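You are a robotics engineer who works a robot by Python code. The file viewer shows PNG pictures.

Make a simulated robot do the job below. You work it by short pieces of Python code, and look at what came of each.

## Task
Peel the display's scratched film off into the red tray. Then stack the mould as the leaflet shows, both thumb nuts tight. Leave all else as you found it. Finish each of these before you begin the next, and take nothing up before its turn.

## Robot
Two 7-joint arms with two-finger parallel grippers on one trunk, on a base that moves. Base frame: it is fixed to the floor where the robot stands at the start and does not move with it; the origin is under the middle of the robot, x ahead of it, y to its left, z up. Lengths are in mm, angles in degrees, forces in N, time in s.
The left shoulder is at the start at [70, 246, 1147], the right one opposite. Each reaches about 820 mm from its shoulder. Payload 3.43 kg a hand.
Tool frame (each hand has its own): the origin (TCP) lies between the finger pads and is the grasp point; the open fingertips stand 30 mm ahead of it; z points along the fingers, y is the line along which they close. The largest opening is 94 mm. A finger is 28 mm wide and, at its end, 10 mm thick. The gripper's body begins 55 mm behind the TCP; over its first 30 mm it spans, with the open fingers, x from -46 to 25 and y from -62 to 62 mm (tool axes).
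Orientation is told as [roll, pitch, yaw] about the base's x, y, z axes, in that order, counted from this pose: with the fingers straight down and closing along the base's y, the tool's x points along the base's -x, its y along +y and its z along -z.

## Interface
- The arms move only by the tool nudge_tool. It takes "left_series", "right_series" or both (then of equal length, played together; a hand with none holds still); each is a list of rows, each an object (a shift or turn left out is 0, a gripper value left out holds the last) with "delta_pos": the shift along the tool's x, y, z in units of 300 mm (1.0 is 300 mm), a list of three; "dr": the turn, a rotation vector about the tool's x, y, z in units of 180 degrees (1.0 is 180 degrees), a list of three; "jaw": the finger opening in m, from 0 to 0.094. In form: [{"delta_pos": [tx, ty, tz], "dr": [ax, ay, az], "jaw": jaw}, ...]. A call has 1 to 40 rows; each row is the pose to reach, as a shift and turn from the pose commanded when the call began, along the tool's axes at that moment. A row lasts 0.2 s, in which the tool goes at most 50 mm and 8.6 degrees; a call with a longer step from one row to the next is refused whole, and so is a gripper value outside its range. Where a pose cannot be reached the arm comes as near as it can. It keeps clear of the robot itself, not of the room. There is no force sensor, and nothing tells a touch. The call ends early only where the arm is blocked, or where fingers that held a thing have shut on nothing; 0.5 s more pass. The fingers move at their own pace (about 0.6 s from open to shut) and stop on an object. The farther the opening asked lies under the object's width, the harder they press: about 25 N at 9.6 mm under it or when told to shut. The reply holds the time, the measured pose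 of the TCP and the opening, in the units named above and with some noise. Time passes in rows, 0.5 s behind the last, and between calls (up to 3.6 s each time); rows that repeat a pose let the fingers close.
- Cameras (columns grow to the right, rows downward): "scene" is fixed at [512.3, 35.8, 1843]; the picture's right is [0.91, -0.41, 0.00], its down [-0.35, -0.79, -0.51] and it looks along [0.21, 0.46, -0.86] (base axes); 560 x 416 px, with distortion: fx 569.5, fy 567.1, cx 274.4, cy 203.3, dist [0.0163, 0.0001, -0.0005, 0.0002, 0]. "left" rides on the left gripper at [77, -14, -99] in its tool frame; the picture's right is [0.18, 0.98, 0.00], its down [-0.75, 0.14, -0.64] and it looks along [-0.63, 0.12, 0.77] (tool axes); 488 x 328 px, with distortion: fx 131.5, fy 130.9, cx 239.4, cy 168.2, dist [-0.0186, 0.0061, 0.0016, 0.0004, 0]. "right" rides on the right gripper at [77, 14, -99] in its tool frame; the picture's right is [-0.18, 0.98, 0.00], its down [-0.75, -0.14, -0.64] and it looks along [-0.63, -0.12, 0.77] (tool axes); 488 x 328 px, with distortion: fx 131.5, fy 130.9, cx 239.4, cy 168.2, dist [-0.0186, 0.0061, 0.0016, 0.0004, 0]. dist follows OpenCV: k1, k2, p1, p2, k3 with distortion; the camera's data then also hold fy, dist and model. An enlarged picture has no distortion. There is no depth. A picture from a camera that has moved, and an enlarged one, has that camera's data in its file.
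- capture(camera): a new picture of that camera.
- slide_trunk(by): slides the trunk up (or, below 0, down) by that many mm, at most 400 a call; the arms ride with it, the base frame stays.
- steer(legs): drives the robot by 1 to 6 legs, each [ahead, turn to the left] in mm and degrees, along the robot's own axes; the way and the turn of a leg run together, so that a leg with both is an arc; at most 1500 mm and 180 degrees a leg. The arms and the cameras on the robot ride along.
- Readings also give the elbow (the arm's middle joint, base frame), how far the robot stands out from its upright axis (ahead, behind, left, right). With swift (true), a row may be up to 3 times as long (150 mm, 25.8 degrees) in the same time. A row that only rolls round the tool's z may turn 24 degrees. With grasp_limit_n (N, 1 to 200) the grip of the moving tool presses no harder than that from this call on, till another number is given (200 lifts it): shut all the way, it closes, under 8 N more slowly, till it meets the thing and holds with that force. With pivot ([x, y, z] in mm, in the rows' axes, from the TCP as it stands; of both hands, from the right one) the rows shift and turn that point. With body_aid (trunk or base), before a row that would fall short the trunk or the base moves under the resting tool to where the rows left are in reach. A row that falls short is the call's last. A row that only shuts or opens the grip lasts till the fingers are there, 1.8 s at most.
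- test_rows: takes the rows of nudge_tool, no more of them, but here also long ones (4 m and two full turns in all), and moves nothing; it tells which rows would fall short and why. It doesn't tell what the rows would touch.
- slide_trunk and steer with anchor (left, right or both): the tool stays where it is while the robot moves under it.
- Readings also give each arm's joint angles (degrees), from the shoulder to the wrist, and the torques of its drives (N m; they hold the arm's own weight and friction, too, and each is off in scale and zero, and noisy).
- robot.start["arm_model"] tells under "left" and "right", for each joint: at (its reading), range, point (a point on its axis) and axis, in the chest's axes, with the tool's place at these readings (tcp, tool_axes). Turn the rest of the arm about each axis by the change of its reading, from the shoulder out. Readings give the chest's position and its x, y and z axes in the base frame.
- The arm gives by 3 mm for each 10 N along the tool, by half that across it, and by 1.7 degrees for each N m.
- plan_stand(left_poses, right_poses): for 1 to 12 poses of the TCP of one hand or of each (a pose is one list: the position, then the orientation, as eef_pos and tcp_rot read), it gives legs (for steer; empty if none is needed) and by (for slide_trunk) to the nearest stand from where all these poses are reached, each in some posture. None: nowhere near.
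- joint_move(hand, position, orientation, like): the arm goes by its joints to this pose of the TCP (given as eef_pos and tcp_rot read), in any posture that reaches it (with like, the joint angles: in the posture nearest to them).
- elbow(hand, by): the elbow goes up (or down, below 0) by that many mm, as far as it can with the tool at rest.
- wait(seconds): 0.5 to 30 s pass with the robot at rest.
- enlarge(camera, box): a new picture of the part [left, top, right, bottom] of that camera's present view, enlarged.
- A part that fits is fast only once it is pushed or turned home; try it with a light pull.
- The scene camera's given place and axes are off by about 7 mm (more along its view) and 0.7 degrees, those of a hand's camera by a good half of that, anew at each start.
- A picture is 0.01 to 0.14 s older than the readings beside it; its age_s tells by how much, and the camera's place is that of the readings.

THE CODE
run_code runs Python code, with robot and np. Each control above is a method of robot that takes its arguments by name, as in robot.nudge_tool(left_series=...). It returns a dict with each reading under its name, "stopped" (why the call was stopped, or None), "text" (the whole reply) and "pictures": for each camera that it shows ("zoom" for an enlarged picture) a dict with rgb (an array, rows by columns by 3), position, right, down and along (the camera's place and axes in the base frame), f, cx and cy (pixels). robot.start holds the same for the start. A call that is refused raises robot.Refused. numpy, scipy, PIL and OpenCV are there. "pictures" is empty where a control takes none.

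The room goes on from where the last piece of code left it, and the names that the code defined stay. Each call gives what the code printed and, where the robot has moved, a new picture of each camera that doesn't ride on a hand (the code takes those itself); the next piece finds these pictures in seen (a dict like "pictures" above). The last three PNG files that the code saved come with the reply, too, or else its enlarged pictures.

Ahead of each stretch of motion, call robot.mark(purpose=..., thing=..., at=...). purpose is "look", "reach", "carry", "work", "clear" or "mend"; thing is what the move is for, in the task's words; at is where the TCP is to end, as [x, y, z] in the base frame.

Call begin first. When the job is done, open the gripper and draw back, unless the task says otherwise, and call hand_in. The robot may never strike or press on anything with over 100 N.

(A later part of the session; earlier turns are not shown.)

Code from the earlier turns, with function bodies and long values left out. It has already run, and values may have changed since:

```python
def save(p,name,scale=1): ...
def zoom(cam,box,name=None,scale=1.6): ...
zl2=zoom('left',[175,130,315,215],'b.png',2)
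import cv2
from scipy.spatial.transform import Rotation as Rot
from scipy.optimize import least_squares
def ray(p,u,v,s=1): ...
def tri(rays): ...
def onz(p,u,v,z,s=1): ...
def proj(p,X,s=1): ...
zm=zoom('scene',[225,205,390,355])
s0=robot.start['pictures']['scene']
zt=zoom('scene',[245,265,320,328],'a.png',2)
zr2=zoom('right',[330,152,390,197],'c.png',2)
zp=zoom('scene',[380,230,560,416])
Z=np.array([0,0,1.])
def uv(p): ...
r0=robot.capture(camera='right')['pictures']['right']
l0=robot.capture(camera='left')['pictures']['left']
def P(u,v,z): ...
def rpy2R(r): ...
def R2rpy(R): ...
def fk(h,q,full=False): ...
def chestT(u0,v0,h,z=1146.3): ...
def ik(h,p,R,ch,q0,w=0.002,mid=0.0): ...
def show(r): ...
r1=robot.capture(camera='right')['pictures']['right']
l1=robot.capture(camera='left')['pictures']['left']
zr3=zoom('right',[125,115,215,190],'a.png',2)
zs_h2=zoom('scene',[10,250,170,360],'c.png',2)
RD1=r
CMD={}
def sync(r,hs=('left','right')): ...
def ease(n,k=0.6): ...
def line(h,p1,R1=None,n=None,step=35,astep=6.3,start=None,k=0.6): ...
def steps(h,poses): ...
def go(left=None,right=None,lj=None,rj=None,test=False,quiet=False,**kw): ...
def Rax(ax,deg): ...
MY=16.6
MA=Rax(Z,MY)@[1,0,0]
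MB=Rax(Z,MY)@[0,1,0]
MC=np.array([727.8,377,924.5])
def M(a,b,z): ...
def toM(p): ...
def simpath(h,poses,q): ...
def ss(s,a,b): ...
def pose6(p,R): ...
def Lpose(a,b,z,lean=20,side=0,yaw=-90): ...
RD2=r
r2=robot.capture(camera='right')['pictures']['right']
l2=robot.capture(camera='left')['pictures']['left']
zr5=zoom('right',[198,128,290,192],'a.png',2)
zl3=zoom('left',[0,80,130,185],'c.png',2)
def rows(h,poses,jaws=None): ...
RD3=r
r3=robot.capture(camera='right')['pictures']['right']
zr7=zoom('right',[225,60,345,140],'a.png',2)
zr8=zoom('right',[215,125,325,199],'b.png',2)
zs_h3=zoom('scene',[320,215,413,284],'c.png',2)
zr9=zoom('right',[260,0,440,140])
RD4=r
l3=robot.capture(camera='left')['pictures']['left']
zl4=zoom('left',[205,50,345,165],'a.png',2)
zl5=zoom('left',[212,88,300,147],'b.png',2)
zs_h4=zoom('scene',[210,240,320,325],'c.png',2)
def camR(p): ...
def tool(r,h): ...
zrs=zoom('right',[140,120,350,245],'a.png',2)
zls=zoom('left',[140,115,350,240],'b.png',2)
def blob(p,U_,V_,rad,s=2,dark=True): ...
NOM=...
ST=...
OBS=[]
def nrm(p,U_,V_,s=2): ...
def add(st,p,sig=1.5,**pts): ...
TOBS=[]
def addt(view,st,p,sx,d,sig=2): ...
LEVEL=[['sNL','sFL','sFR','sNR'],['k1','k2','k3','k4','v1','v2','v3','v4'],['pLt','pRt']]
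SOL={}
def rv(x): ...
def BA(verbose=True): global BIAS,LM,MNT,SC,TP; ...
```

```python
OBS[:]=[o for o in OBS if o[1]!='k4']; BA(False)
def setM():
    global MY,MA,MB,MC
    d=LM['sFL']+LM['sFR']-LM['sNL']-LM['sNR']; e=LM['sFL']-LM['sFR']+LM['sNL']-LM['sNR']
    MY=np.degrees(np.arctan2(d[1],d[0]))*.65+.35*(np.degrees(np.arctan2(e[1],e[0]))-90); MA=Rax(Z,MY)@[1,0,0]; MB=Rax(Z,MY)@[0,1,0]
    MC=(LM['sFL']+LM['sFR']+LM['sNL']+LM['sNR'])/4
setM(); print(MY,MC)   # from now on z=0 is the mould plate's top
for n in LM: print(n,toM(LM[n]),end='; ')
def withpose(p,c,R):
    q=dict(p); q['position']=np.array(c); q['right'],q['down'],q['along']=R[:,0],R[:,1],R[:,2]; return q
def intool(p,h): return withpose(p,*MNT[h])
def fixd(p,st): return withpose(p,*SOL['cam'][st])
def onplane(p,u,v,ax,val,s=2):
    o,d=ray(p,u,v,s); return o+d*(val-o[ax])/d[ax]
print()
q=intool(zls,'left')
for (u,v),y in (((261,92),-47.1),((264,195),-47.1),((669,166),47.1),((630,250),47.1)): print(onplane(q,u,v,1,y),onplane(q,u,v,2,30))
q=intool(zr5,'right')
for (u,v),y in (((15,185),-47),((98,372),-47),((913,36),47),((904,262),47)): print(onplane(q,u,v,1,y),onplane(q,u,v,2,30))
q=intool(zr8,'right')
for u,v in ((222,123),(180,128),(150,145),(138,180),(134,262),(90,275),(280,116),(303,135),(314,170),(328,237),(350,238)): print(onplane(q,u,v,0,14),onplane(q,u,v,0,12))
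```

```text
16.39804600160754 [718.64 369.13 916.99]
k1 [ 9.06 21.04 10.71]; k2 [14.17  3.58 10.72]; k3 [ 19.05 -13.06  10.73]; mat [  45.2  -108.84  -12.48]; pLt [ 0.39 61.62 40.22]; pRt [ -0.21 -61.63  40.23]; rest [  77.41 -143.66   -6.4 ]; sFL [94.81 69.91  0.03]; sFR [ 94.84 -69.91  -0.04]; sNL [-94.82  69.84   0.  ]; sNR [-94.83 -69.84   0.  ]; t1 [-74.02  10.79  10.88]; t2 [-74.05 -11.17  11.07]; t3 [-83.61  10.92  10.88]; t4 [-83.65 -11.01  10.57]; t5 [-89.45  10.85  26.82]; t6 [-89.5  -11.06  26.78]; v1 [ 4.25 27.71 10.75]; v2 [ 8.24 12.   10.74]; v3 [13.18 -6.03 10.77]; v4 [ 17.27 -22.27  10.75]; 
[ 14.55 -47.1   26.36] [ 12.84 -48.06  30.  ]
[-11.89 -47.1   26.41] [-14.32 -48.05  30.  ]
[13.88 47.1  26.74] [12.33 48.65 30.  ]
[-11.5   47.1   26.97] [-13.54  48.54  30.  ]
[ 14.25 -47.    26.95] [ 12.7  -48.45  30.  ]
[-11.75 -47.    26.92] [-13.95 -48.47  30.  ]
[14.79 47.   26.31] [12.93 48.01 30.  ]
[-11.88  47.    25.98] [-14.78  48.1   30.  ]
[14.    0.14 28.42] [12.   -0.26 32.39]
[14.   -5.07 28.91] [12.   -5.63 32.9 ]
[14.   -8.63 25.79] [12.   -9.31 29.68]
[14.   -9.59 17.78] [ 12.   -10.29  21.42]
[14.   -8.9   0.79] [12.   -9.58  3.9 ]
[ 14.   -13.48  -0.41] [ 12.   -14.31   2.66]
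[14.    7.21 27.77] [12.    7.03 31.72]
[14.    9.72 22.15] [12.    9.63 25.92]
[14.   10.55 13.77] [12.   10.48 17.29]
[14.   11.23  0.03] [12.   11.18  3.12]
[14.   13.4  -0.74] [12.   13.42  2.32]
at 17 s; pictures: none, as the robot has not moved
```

```python
def camworld(h,T): return T[0]+T[1]@MNT[h][0],T[1]@MNT[h][1]
BASEPIC={'left':l0,'right':r0}
def zoom_at(h,T,X,half=41):
    p=withpose(BASEPIC[h],*camworld(h,T)) if h!='scene' else withpose(s0,*SC)
    X=np.atleast_2d(X)
    if ((X-p['position'])@p['along']).min()<15: return None
    uvs=proj(p,X); H,W=p['rgb'].shape[:2]; c=(uvs.max(0)+uvs.min(0))/2; ext=(uvs.max(0)-uvs.min(0))/2
    if not(3<c[0]<W-3 and 3<c[1]<H-3): return None
    hx=max(half,ext[0]+4,(ext[1]+4)*W/H); hy=hx*H/W
    z=zoom(h,[max(0,c[0]-hx),max(0,c[1]-hy),min(W,c[0]+hx),min(H,c[1]+hy)])
    return z
def rect(p,O,ex,ey,xr,yr,res):
    xs=np.arange(xr[0],xr[1]+1e-6,res); ys=np.arange(yr[0],yr[1]+1e-6,res); gx,gy=np.meshgrid(xs,ys)
    X=O+gx.reshape(-1,1)*ex+gy.reshape(-1,1)*ey; w=proj(p,X).astype(np.float32).reshape(len(ys),len(xs),2)
    return cv2.remap(p['rgb'],w[...,0],w[...,1],cv2.INTER_CUBIC)
def findblob(p,X,rad=3.0,search=4,res=0.1):
    im=rect(p,X,MA,MB,(-rad-2-search,rad+2+search),(-rad-2-search,rad+2+search),res).astype(np.float32).mean(2)
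    k=int(round((rad+2)/res)); yy,xx=np.mgrid[-k:k+1,-k:k+1]; t=cv2.GaussianBlur((np.hypot(xx,yy)*res>rad).astype(np.float32),(0,0),3)
    c=cv2.matchTemplate(im,t,cv2.TM_CCOEFF_NORMED); j,i=np.unravel_index(c.argmax(),c.shape)
    if not(0<i<c.shape[1]-1 and 0<j<c.shape[0]-1): return X,0
    di=.5*(c[j,i-1]-c[j,i+1])/(c[j,i-1]-2*c[j,i]+c[j,i+1]); dj=.5*(c[j-1,i]-c[j+1,i])/(c[j-1,i]-2*c[j,i]+c[j+1,i])
    return X+MA*((i+di)*res-search)+MB*((j+dj)*res-search),c.max()
def guess(h,r,p=None):
    t,R=tool(r,h); t=t-BIAS[h][0]
    if p is not None:
        R2=camR(p)@NOM[h][1].T; R=Rot.from_matrix([R,R2]).mean().as_matrix(); t=(t+p['position']-BIAS[h][1]-R@NOM[h][0])/2
    return t,R
def rotM(R,Rref): return np.degrees(Rot.from_matrix(R@Rref.T).as_rotvec())@np.array([MA,MB,Z]).T
def fix(h,r,name=None):
    p=robot.capture(camera=h)['pictures'][h]; T=guess(h,r,p); ob=[]
    for n in ('sNL','sFL','sFR','sNR'):
        z=zoom_at(h,T,LM[n])
        if z is None: continue
        q=withpose(z,*camworld(h,T)); X,sc=findblob(q,LM[n])
        if sc>0.9: ob.append((n,*nrm(z,*proj(q,X)[0],1),z['f']/0.3))
    if ob:
        def f(x):
            c,R=camworld(h,(T[0]+x[:3],rv(x[3:])@T[1])); o=[]
            for n,a,b,w in ob: d=R.T@(LM[n]-c); o+=[(d[0]/d[2]-a)*w,(d[1]/d[2]-b)*w]
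            return np.r_[o,x[:3]/0.8,x[3:]/0.08]
        s=least_squares(f,np.zeros(6)); T=(T[0]+s.x[:3],rv(s.x[3:])@T[1]); print(h,'fix',[o[0] for o in ob],s.x,'cost',round(s.cost,1))
    print(h,'TCP in mould',toM(T[0]),'cmd',toM(CMD[h][0]),'rot-cmd',rotM(T[1],CMD[h][1]))
    if name:
        ST[name]=(h,r,p); OBS.extend([(name,*o) for o in ob])
    return T,p
CMD['left']=list(TP['L3']); CMD['right']=list(TP['R3'])
RH=Rax(MA,45)@rpy2R([0,0,MY-180]); hold=(M(42,-20,36.6),RH); gL=Lpose(-84.6,0,13.4)
pr=line('right',M(42,-20,42),RH,n=6)+[(M(42,-20,39),RH),(M(42,-20,37.5),RH),hold]
pl=line('left',*gL,n=9,k=0.9)
go(left=pl,right=pr,test=True)
r=go(left=pl,right=pr,lj=14); RD5=r
TL,pl_=fix('left',r,'L4'); TR_,pr_=fix('right',r,'R4')
save(pl_,'a.png',2); za_=zoom_at('left',TL,M(-86,0,18),55); save(za_,'b.png',2); zb_=zoom_at('left',TL,M(42,-5,11)); save(zb_,'c.png',2)
```

```text
every row is in reach
left meas-cmd [-0.43 -0.15  0.92] [-0.1  -0.03 -0.2 ]
right meas-cmd [-0.37  1.9   1.51] [-0.19 -0.06  0.  ]
t 19.0 stopped None
left [627.2, 342.2, 959.5] [20.0, -0.1, -73.8] 14.3 q [114.9, 29.5, 64.5, 116.6, -75.4, -70.6, -4.5] tq [9.55, 0.62, 5.08, -2.57, -0.28, 0.14, -0.11]
right [764.2, 363.7, 955.1] [-44.8, 0.0, -163.6] 0.0 q [78.1, 39.8, 96.2, 93.3, 81.1, 53.9, 54.8] tq [16.13, 0.24, 7.93, 1.26, 0.14, -0.6, -0.05]
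base [290.0, 33.4, 38.1] chest [287.6, 29.8, 1146.3]
left fix ['sNL', 'sFL'] [ 0.08 -0.04 -0.29 -0.01  0.01  0.01] cost 0.1
left TCP in mould [-94.86  -0.57  42.23] cmd [-94.86   0.    41.59] rot-cmd [-0.14 -0.03 -0.18]
right fix ['sFL'] [-0.47 -0.17  0.07  0.    0.    0.01] cost 0.2
right TCP in mould [ 41.61 -19.21  36.92] cmd [ 42.  -20.   36.6] rot-cmd [-0.22  0.02 -0.03]
at 19 s; pictures: scene, a.png, b.png, c.png
```

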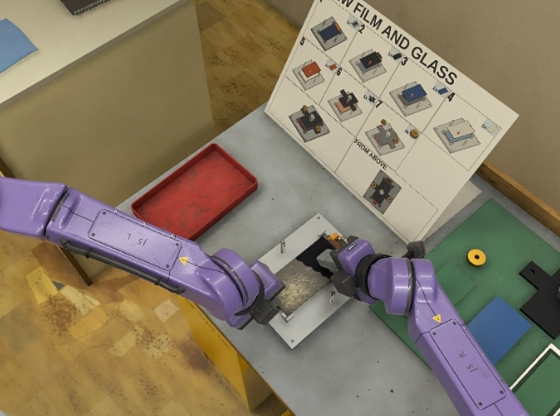

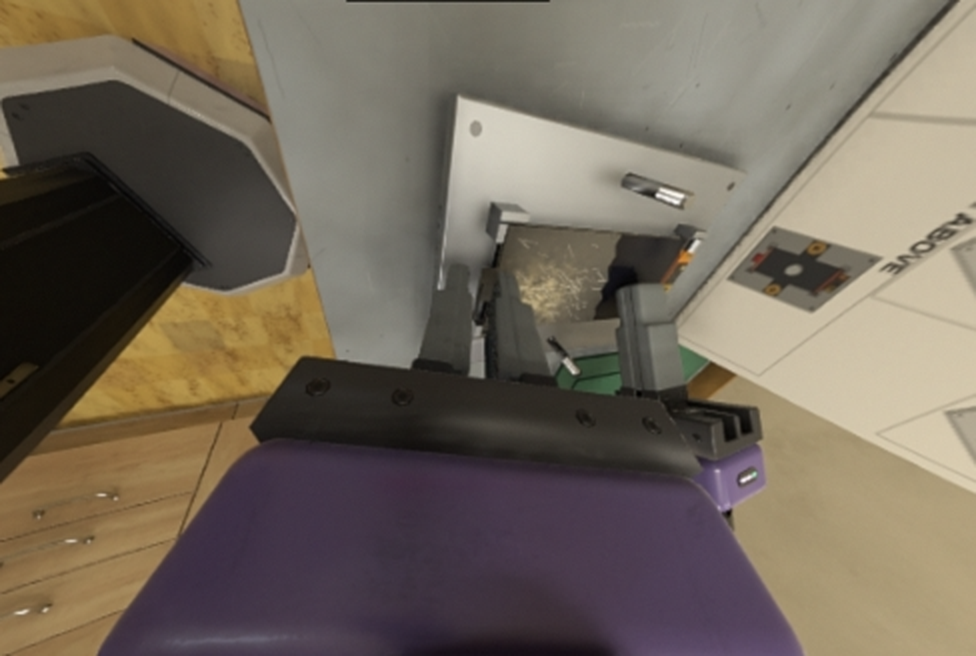

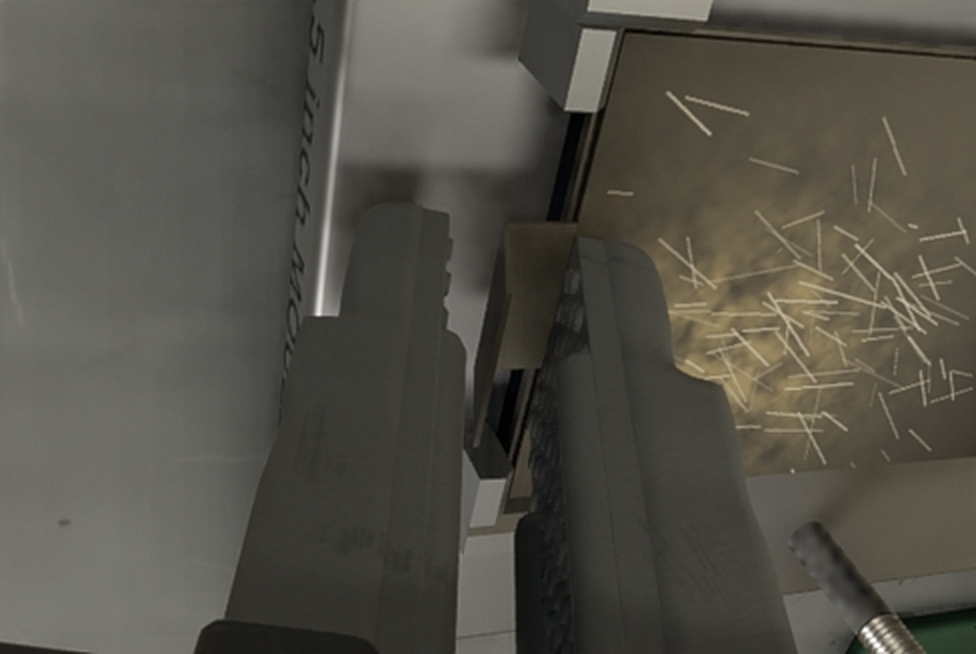

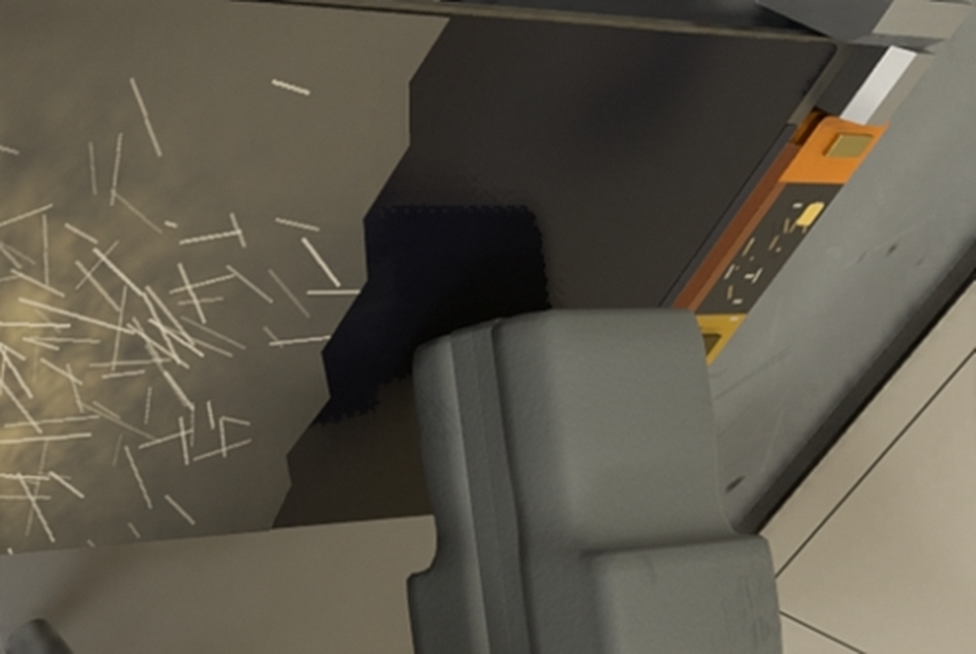

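```python
def JT(h,r):
    t,R,pts,axs=fk(h,r[h+'_joint angles'],True); cR=np.array(r['chest axes']).T
    return (np.cross(axs,t-pts)@cR.T)/1000   # torque per N at the TCP
robot.mark(purpose='work',thing="the display's scratched film",at=[float(x) for x in Lpose(20,0,135,15)[0].round()])
pr=[(M(42,-20,35.7),RH),(M(42,-20,35.0),RH),(M(42,-20,35.0),RH)]
gL2=Lpose(-84.4,0.3,12.7)
r=go(left=[gL2]*3,right=pr,lj=0); RD6=r
print(JT('right',r)@Z)
TL,pl_=fix('left',r); TR_,pr_=fix('right',r)
save(zoom_at('left',TL,M(-86,0,18),55),'a.png',2); save(pr_,'b.png',2); save(zoom_at('right',TR_,M(50,-5,11)),'c.png',2)
```

```text
left meas-cmd [-0.24 -0.2  -0.48] [-0.16 -0.15 -0.2 ]
right meas-cmd [-0.67  1.8   2.61] [ 0.12 -0.07  0.  ]
t 20.2 stopped None
left [627.5, 342.5, 957.4] [20.1, -0.2, -73.8] 0.2 q [114.8, 29.6, 64.5, 116.7, -75.6, -70.5, -4.5] tq [9.79, 0.6, 5.07, -1.73, -0.12, 0.03, -0.06]
right [763.9, 363.6, 954.6] [-45.1, 0.1, -163.6] 0.0 q [77.9, 39.8, 96.3, 93.4, 81.2, 53.5, 54.8] tq [14.15, 1.15, 6.43, 1.51, 0.01, -0.25, -0.05]
base [290.0, 33.4, 38.1] chest [287.2, 29.6, 1146.4]
[ 0.51 -0.04  0.49  0.08  0.03 -0.1   0.  ]
left fix ['sNL', 'sFL'] [-0.3   0.05 -0.63 -0.01  0.02 -0.04] cost 0.6
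left TCP in mould [-94.98  -0.09  41.32] cmd [-94.66   0.3   40.89] rot-cmd [-0.18 -0.15 -0.17]
right fix ['sFL'] [-0.37 -0.22 -0.08 -0.    0.    0.01] cost 0.2
right TCP in mould [ 41.23 -18.58  35.84] cmd [ 42. -20.  35.] rot-cmd [ 0.05 -0.08 -0.03]
at 20 s; pictures: scene, a.png, b.png, c.png
```

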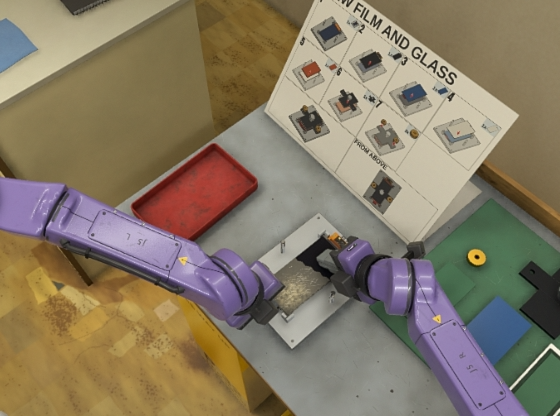

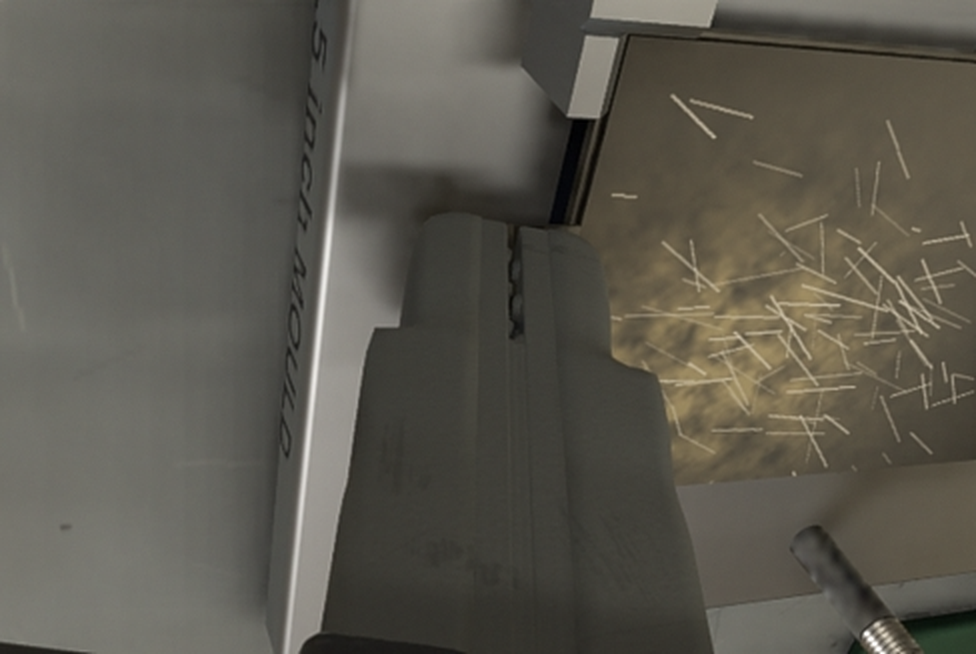

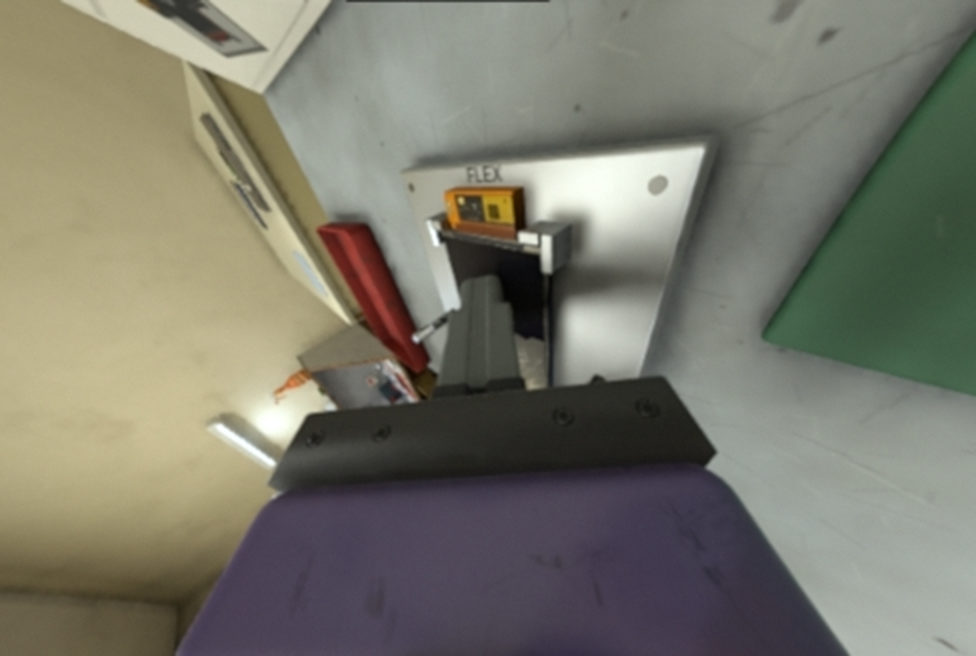

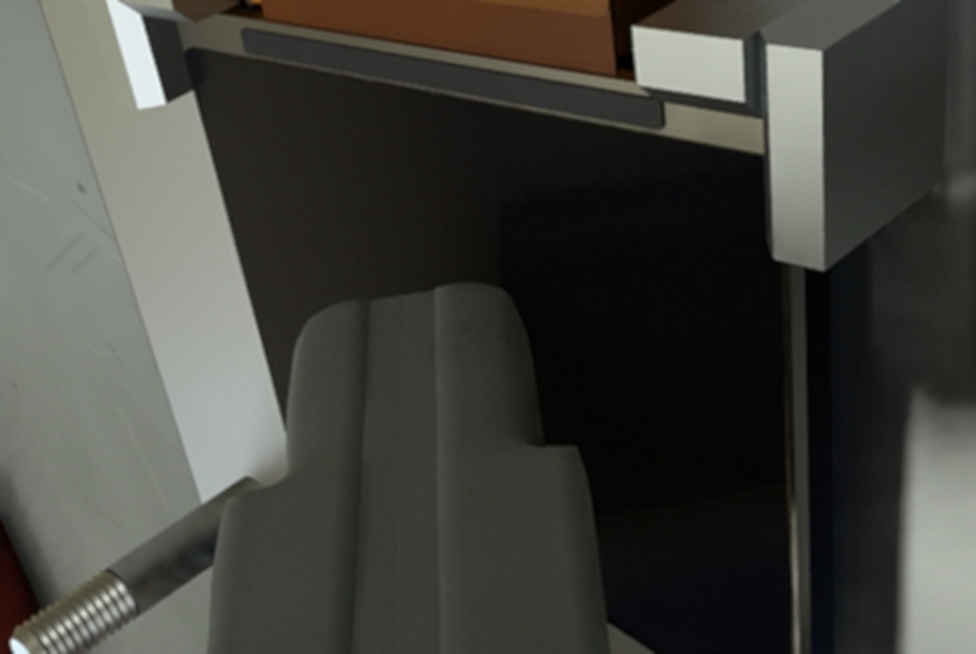

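```python
def peel(s): return Lpose(-74+s,0.3,23+s,20-10*s/100)
pl=[Lpose(-84,0.3,15),Lpose(-82.5,0.3,18),Lpose(-79.5,0.3,21),Lpose(-76,0.3,23.5)]+[peel(s) for s in np.arange(2,33,2.5)]
r=go(left=pl); RD7=r
TL,pl_=fix('left',r)
save(zoom_at('left',TL,M(-40,0,25),75),'a.png',2); zoom('scene',[240,215,380,335],'b.png',2)
```

```text
left meas-cmd [-0.44 -0.12 -1.81] [-0.1  -0.03 -0.1 ]
t 23.9 stopped None
left [669.5, 355.0, 998.9] [16.8, -0.1, -73.7] 0.2 q [115.2, 24.3, 68.7, 103.3, -61.9, -76.9, -13.5] tq [11.62, 1.56, 5.93, -3.57, -0.3, -0.05, -0.12]
right [764.1, 362.2, 952.4] [-45.1, -0.1, -163.6] 0.0 q [77.7, 39.9, 96.2, 93.5, 81.3, 53.4, 54.7] tq [15.08, 1.98, 6.91, 0.45, -0.45, -0.43, -0.08]
base [290.0, 33.4, 38.1] chest [286.5, 31.6, 1147.6]
left fix ['sNL', 'sFL', 'sNR'] [-0.01 -0.4  -0.33  0.04 -0.03  0.05] cost 0.7
left TCP in mould [-51.56  -1.11  82.83] cmd [-50.67   0.3   83.72] rot-cmd [-0.04 -0.05 -0.  ]
at 24 s; pictures: scene, a.png, b.png
```

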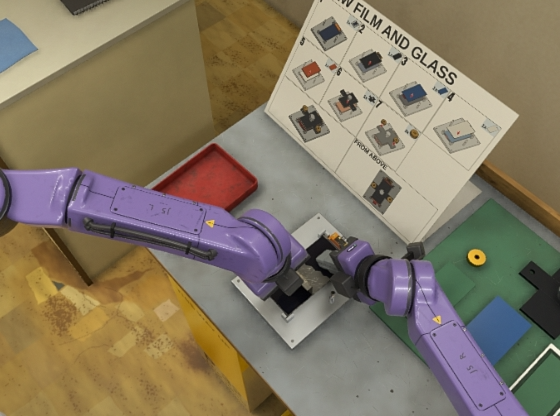

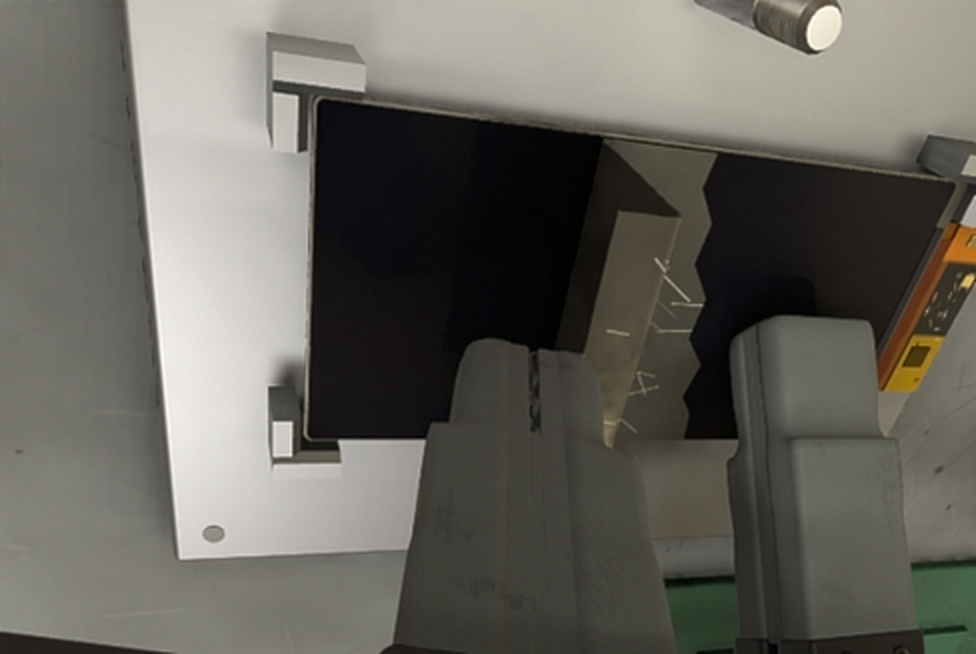

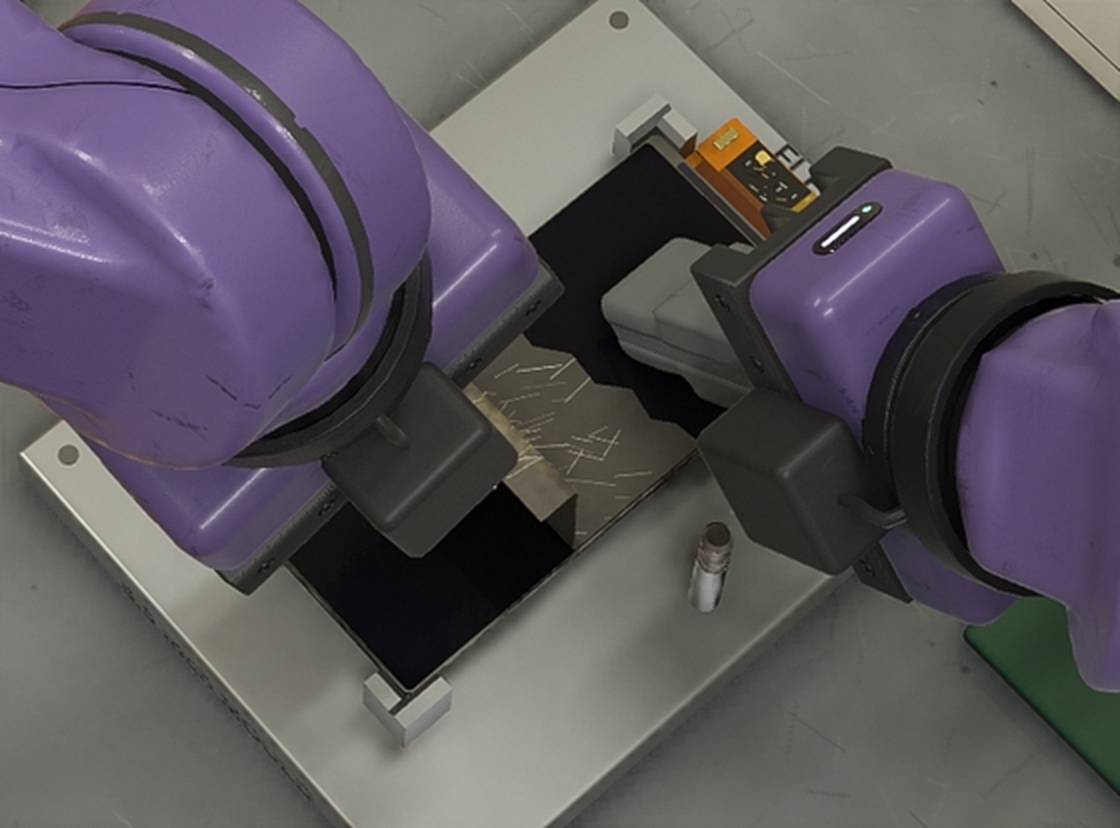

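```python
pl=[peel(s) for s in np.arange(35,69,3)]+[Lpose(a,b,z,13) for a,b,z in [(-3.5,.3,94.5),(-1,.3,98),(1,.3,102),(2.5,.3,106),(4,.3,110),(5,.3,115),(5.5,.3,121),(6,.5,128),(6,1,137),(6,2,148),(6,3,158),(6,4,165)]]
go(left=pl,test=True)
r=go(left=pl); RD8=r
TL,pl_=fix('left',r,'L5'); save(pl_,'a.png',2)
save(robot.capture(camera='right')['pictures']['right'],'b.png',2); zoom('scene',[240,195,400,335],'c.png',2)
```

```text
every row is in reach
left meas-cmd [-1.09  1.34  2.08] [-0.01 -0.32 -0.1 ]
t 29.4 stopped None
left [715.7, 374.1, 1113.3] [13.3, -0.1, -73.7] 0.2 q [120.4, 15.9, 74.8, 80.2, -40.0, -94.7, -22.4] tq [11.43, 1.97, 4.99, -4.32, -0.09, 0.1, -0.09]
right [764.5, 362.6, 953.4] [-45.0, 0.0, -163.6] 0.0 q [77.8, 39.9, 96.3, 93.5, 81.2, 53.5, 54.7] tq [14.6, 1.06, 6.5, 1.21, -0.2, -0.27, -0.04]
base [290.0, 33.4, 38.1] chest [287.0, 29.3, 1145.6]
left fix ['sNL', 'sFL', 'sNR'] [-0.87 -0.75 -1.22 -0.01  0.02  0.01] cost 2.4
left TCP in mould [ -2.31   3.39 195.06] cmd [ -0.75   4.   194.23] rot-cmd [-0.05 -0.26 -0.05]
at 29 s; pictures: scene, a.png, b.png, c.png
```

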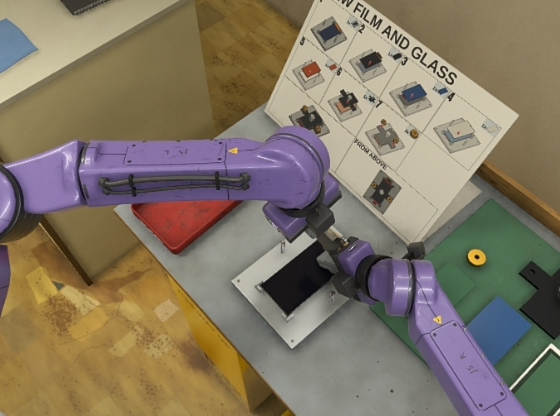

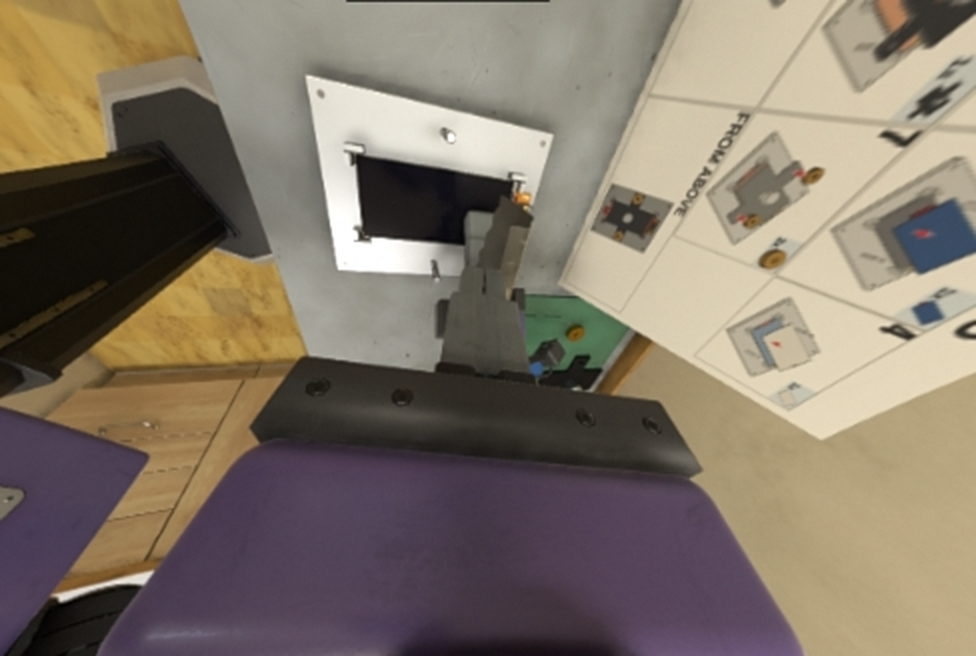

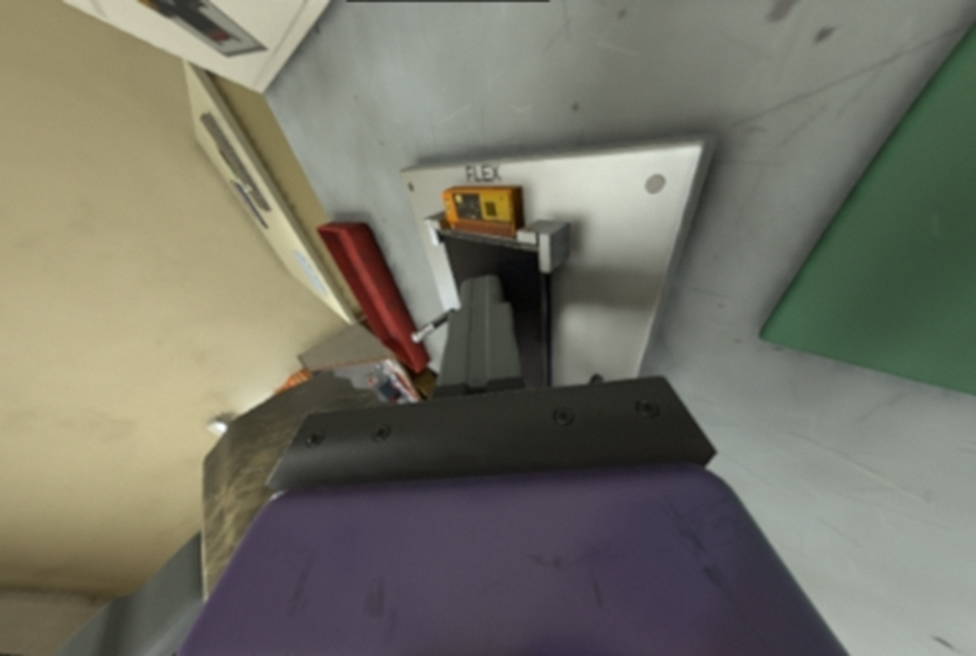

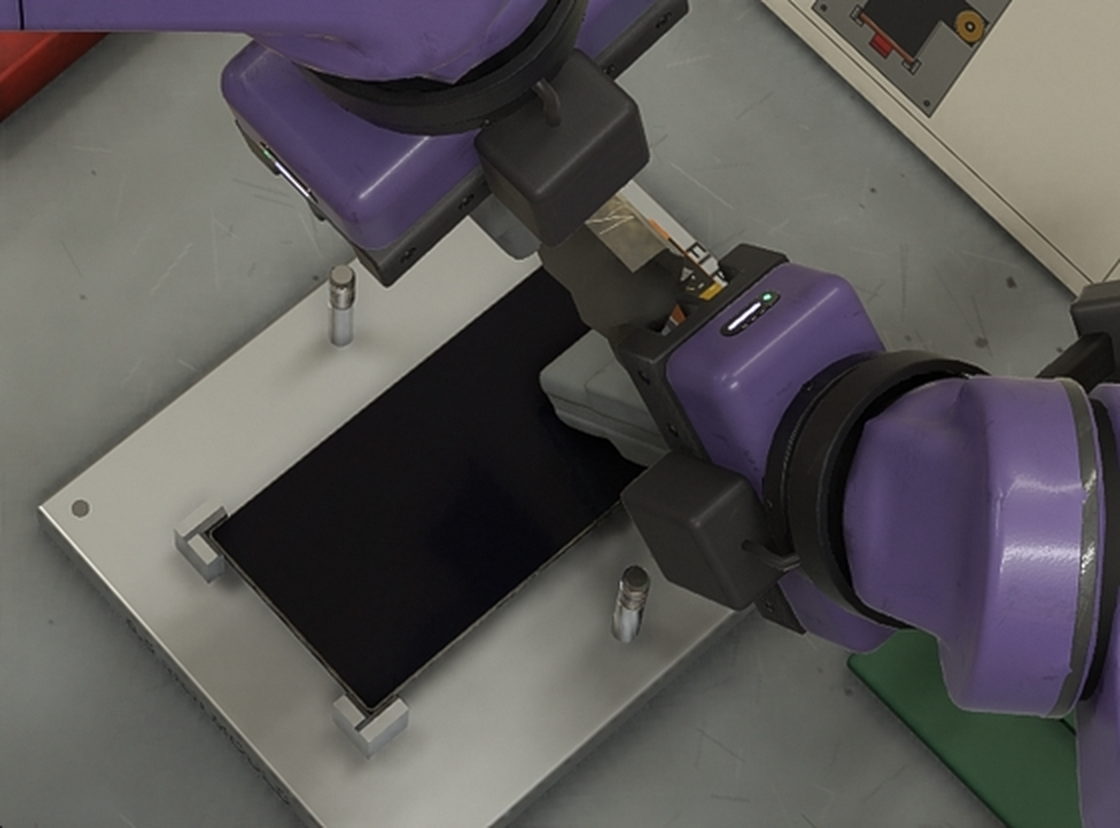

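```python
sc0=withpose(s0,*SC)
tc=[toM(onz(sc0,u,v,935)) for u,v in ((131,207),(214,142),(259,183),(176,251))]; print(np.array(tc)); TC=np.mean(tc,0); print(TC)
endL=Lpose(TC[0]-20,TC[1],125,18)
robot.mark(purpose='carry',thing='the scratched film, to the red tray',at=[float(x) for x in Lpose(TC[0]-50,TC[1],15,20)[0].round()])
n=12; S=ease(n,0.8); p0,Ra=CMD['left']; d=endL[0]-p0; rvv=Rot.from_matrix(endL[1]@Ra.T).as_rotvec()
pl=[(p0+d*np.array([s,s,ss(s,.45,1)]),Rot.from_rotvec(rvv*s).as_matrix()@Ra) for s in S]
pr=[tuple(CMD['right'])]*4+line('right',M(42,-45,95),Rax(MA,25)@rpy2R([0,0,MY-180]),n=8)
go(left=pl,right=pr,test=True)
r=go(left=pl,right=pr); RD9=r
TL,pl_=fix('left',r); save(pl_,'a.png',2)
TR_,pr_=fix('right',r,'R5'); save(pr_,'b.png',2)
zoom('scene',[100,90,290,260],'c.png',2)
```

```text
[[-154.71  304.18   18.01]
 [  49.62  320.98   18.01]
 [  54.61  190.76   18.01]
 [-145.27  178.23   18.01]]
[-48.94 248.54  18.01]
every row is in reach
left meas-cmd [ 0.26  1.22 -1.32] [-0.15  0.16  0.1 ]
right meas-cmd [-0.53 -0.82  0.11] [ 0.19  0.06 -0.2 ]
t 32.2 stopped None
left [573.7, 586.7, 1069.2] [17.8, -0.1, -73.5] 0.2 q [116.8, 55.9, 72.9, 97.1, -53.0, -91.5, -44.7] tq [10.71, -2.25, 5.73, -2.25, -0.05, 0.15, -0.07]
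right [771.1, 337.0, 1012.1] [-25.2, 0.0, -163.8] 0.0 q [94.8, 35.3, 89.9, 89.9, 76.9, 80.8, 52.6] tq [17.65, -0.24, 7.7, 0.2, -0.06, -0.34, -0.03]
base [290.0, 33.4, 38.1] chest [286.3, 31.2, 1146.6]
left fix ['sNL', 'sFL'] [ 0.42 -0.78 -0.5  -0.03  0.06  0.03] cost 1.7
left TCP in mould [-77.66 248.27 152.92] cmd [-78.21 248.54 153.53] rot-cmd [-0.12  0.26  0.17]
right fix ['sFL', 'sFR', 'sNR'] [-0.69 -0.3   1.04  0.03  0.04 -0.  ] cost 2.1
right TCP in mould [ 40.47 -46.04  95.84] cmd [ 42. -45.  95.] rot-cmd [ 0.25  0.03 -0.24]
at 32 s; pictures: scene, a.png, b.png, c.png
```

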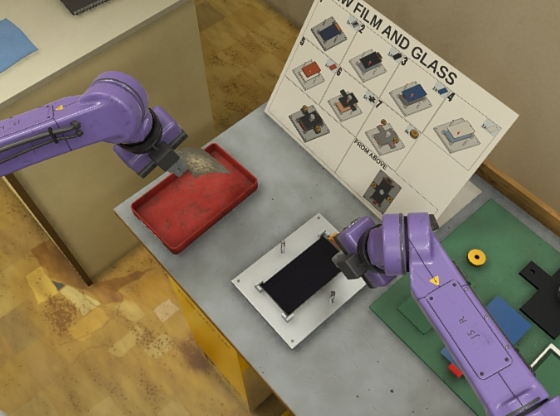

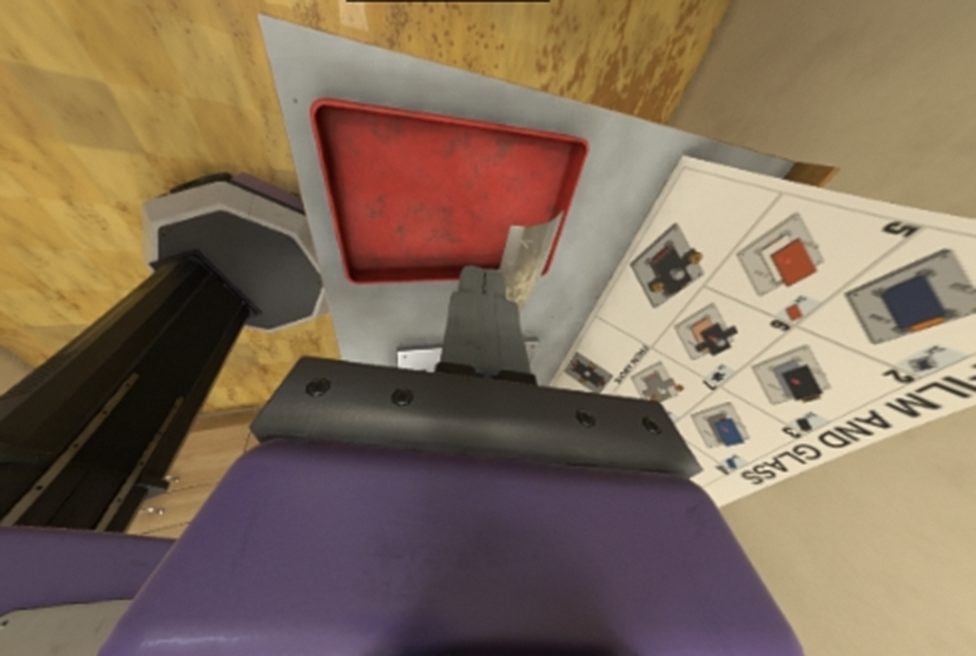

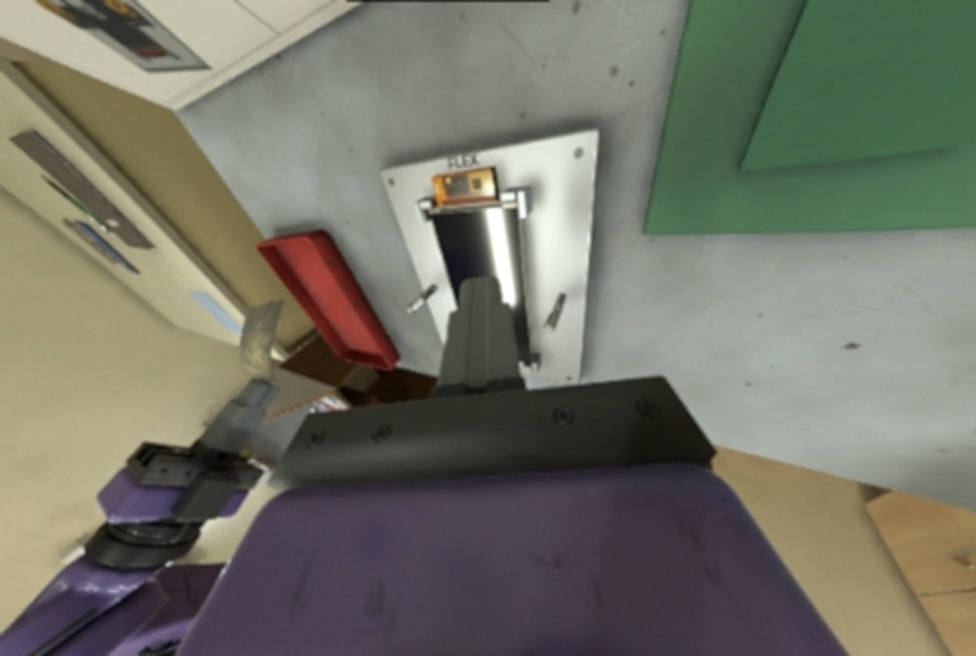

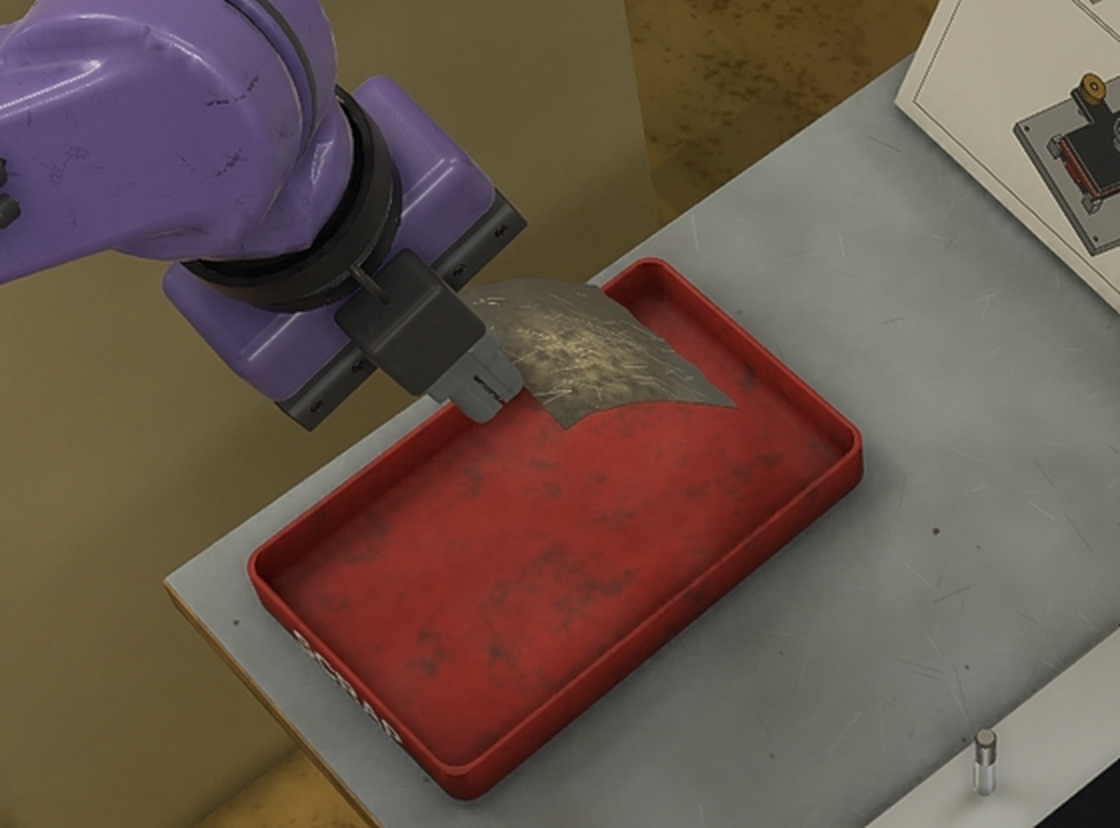

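```python
zr10=zoom_at('right',TR_,M(75,-38,15)); zr11=zoom_at('right',TR_,M(75,38,15)); zr12=zoom('right',[280,0,488,140])
rel=Lpose(-99,246,9,16,yaw=-87)
pl=line('left',*rel,n=9,k=0.9)
r=go(left=pl+[rel],lj=[None]*9+[30],quiet=True)
robot.mark(purpose='clear',thing='the scratched film',at=[float(x) for x in Lpose(-125,225,95,16)[0].round()])
pl=line('left',*Lpose(-118,242,75,16,yaw=-87),n=5,k=0.7)
r=go(left=pl); RD10=r
TL,pl_=fix('left',r); save(pl_,'a.png',2)
zoom('scene',[100,110,290,270],'b.png',2); save(zr10,'c.png',2)
```

```text
left meas-cmd [-0.78  2.66 -1.63] [-0.12 -0.17 -0.38]
t 35.9 stopped None
left [528.4, 568.3, 1019.2] [16.1, -1.0, -71.1] 30.1 q [114.8, 65.2, 70.4, 109.5, -59.1, -88.4, -40.0] tq [9.34, -2.88, 5.7, -1.48, -0.03, 0.13, -0.06]
right [771.2, 337.1, 1011.8] [-25.2, 0.0, -163.7] 0.0 q [94.8, 35.3, 89.9, 89.9, 76.9, 80.7, 52.6] tq [17.24, 0.12, 7.89, -0.03, 0.05, -0.41, -0.06]
base [290.0, 33.4, 38.1] chest [286.8, 31.2, 1145.7]
left TCP in mould [-126.57  243.9   102.75] cmd [-126.27  242.    103.84] rot-cmd [-0.18 -0.15 -0.42]
at 36 s; pictures: scene, a.png, b.png, c.png
```

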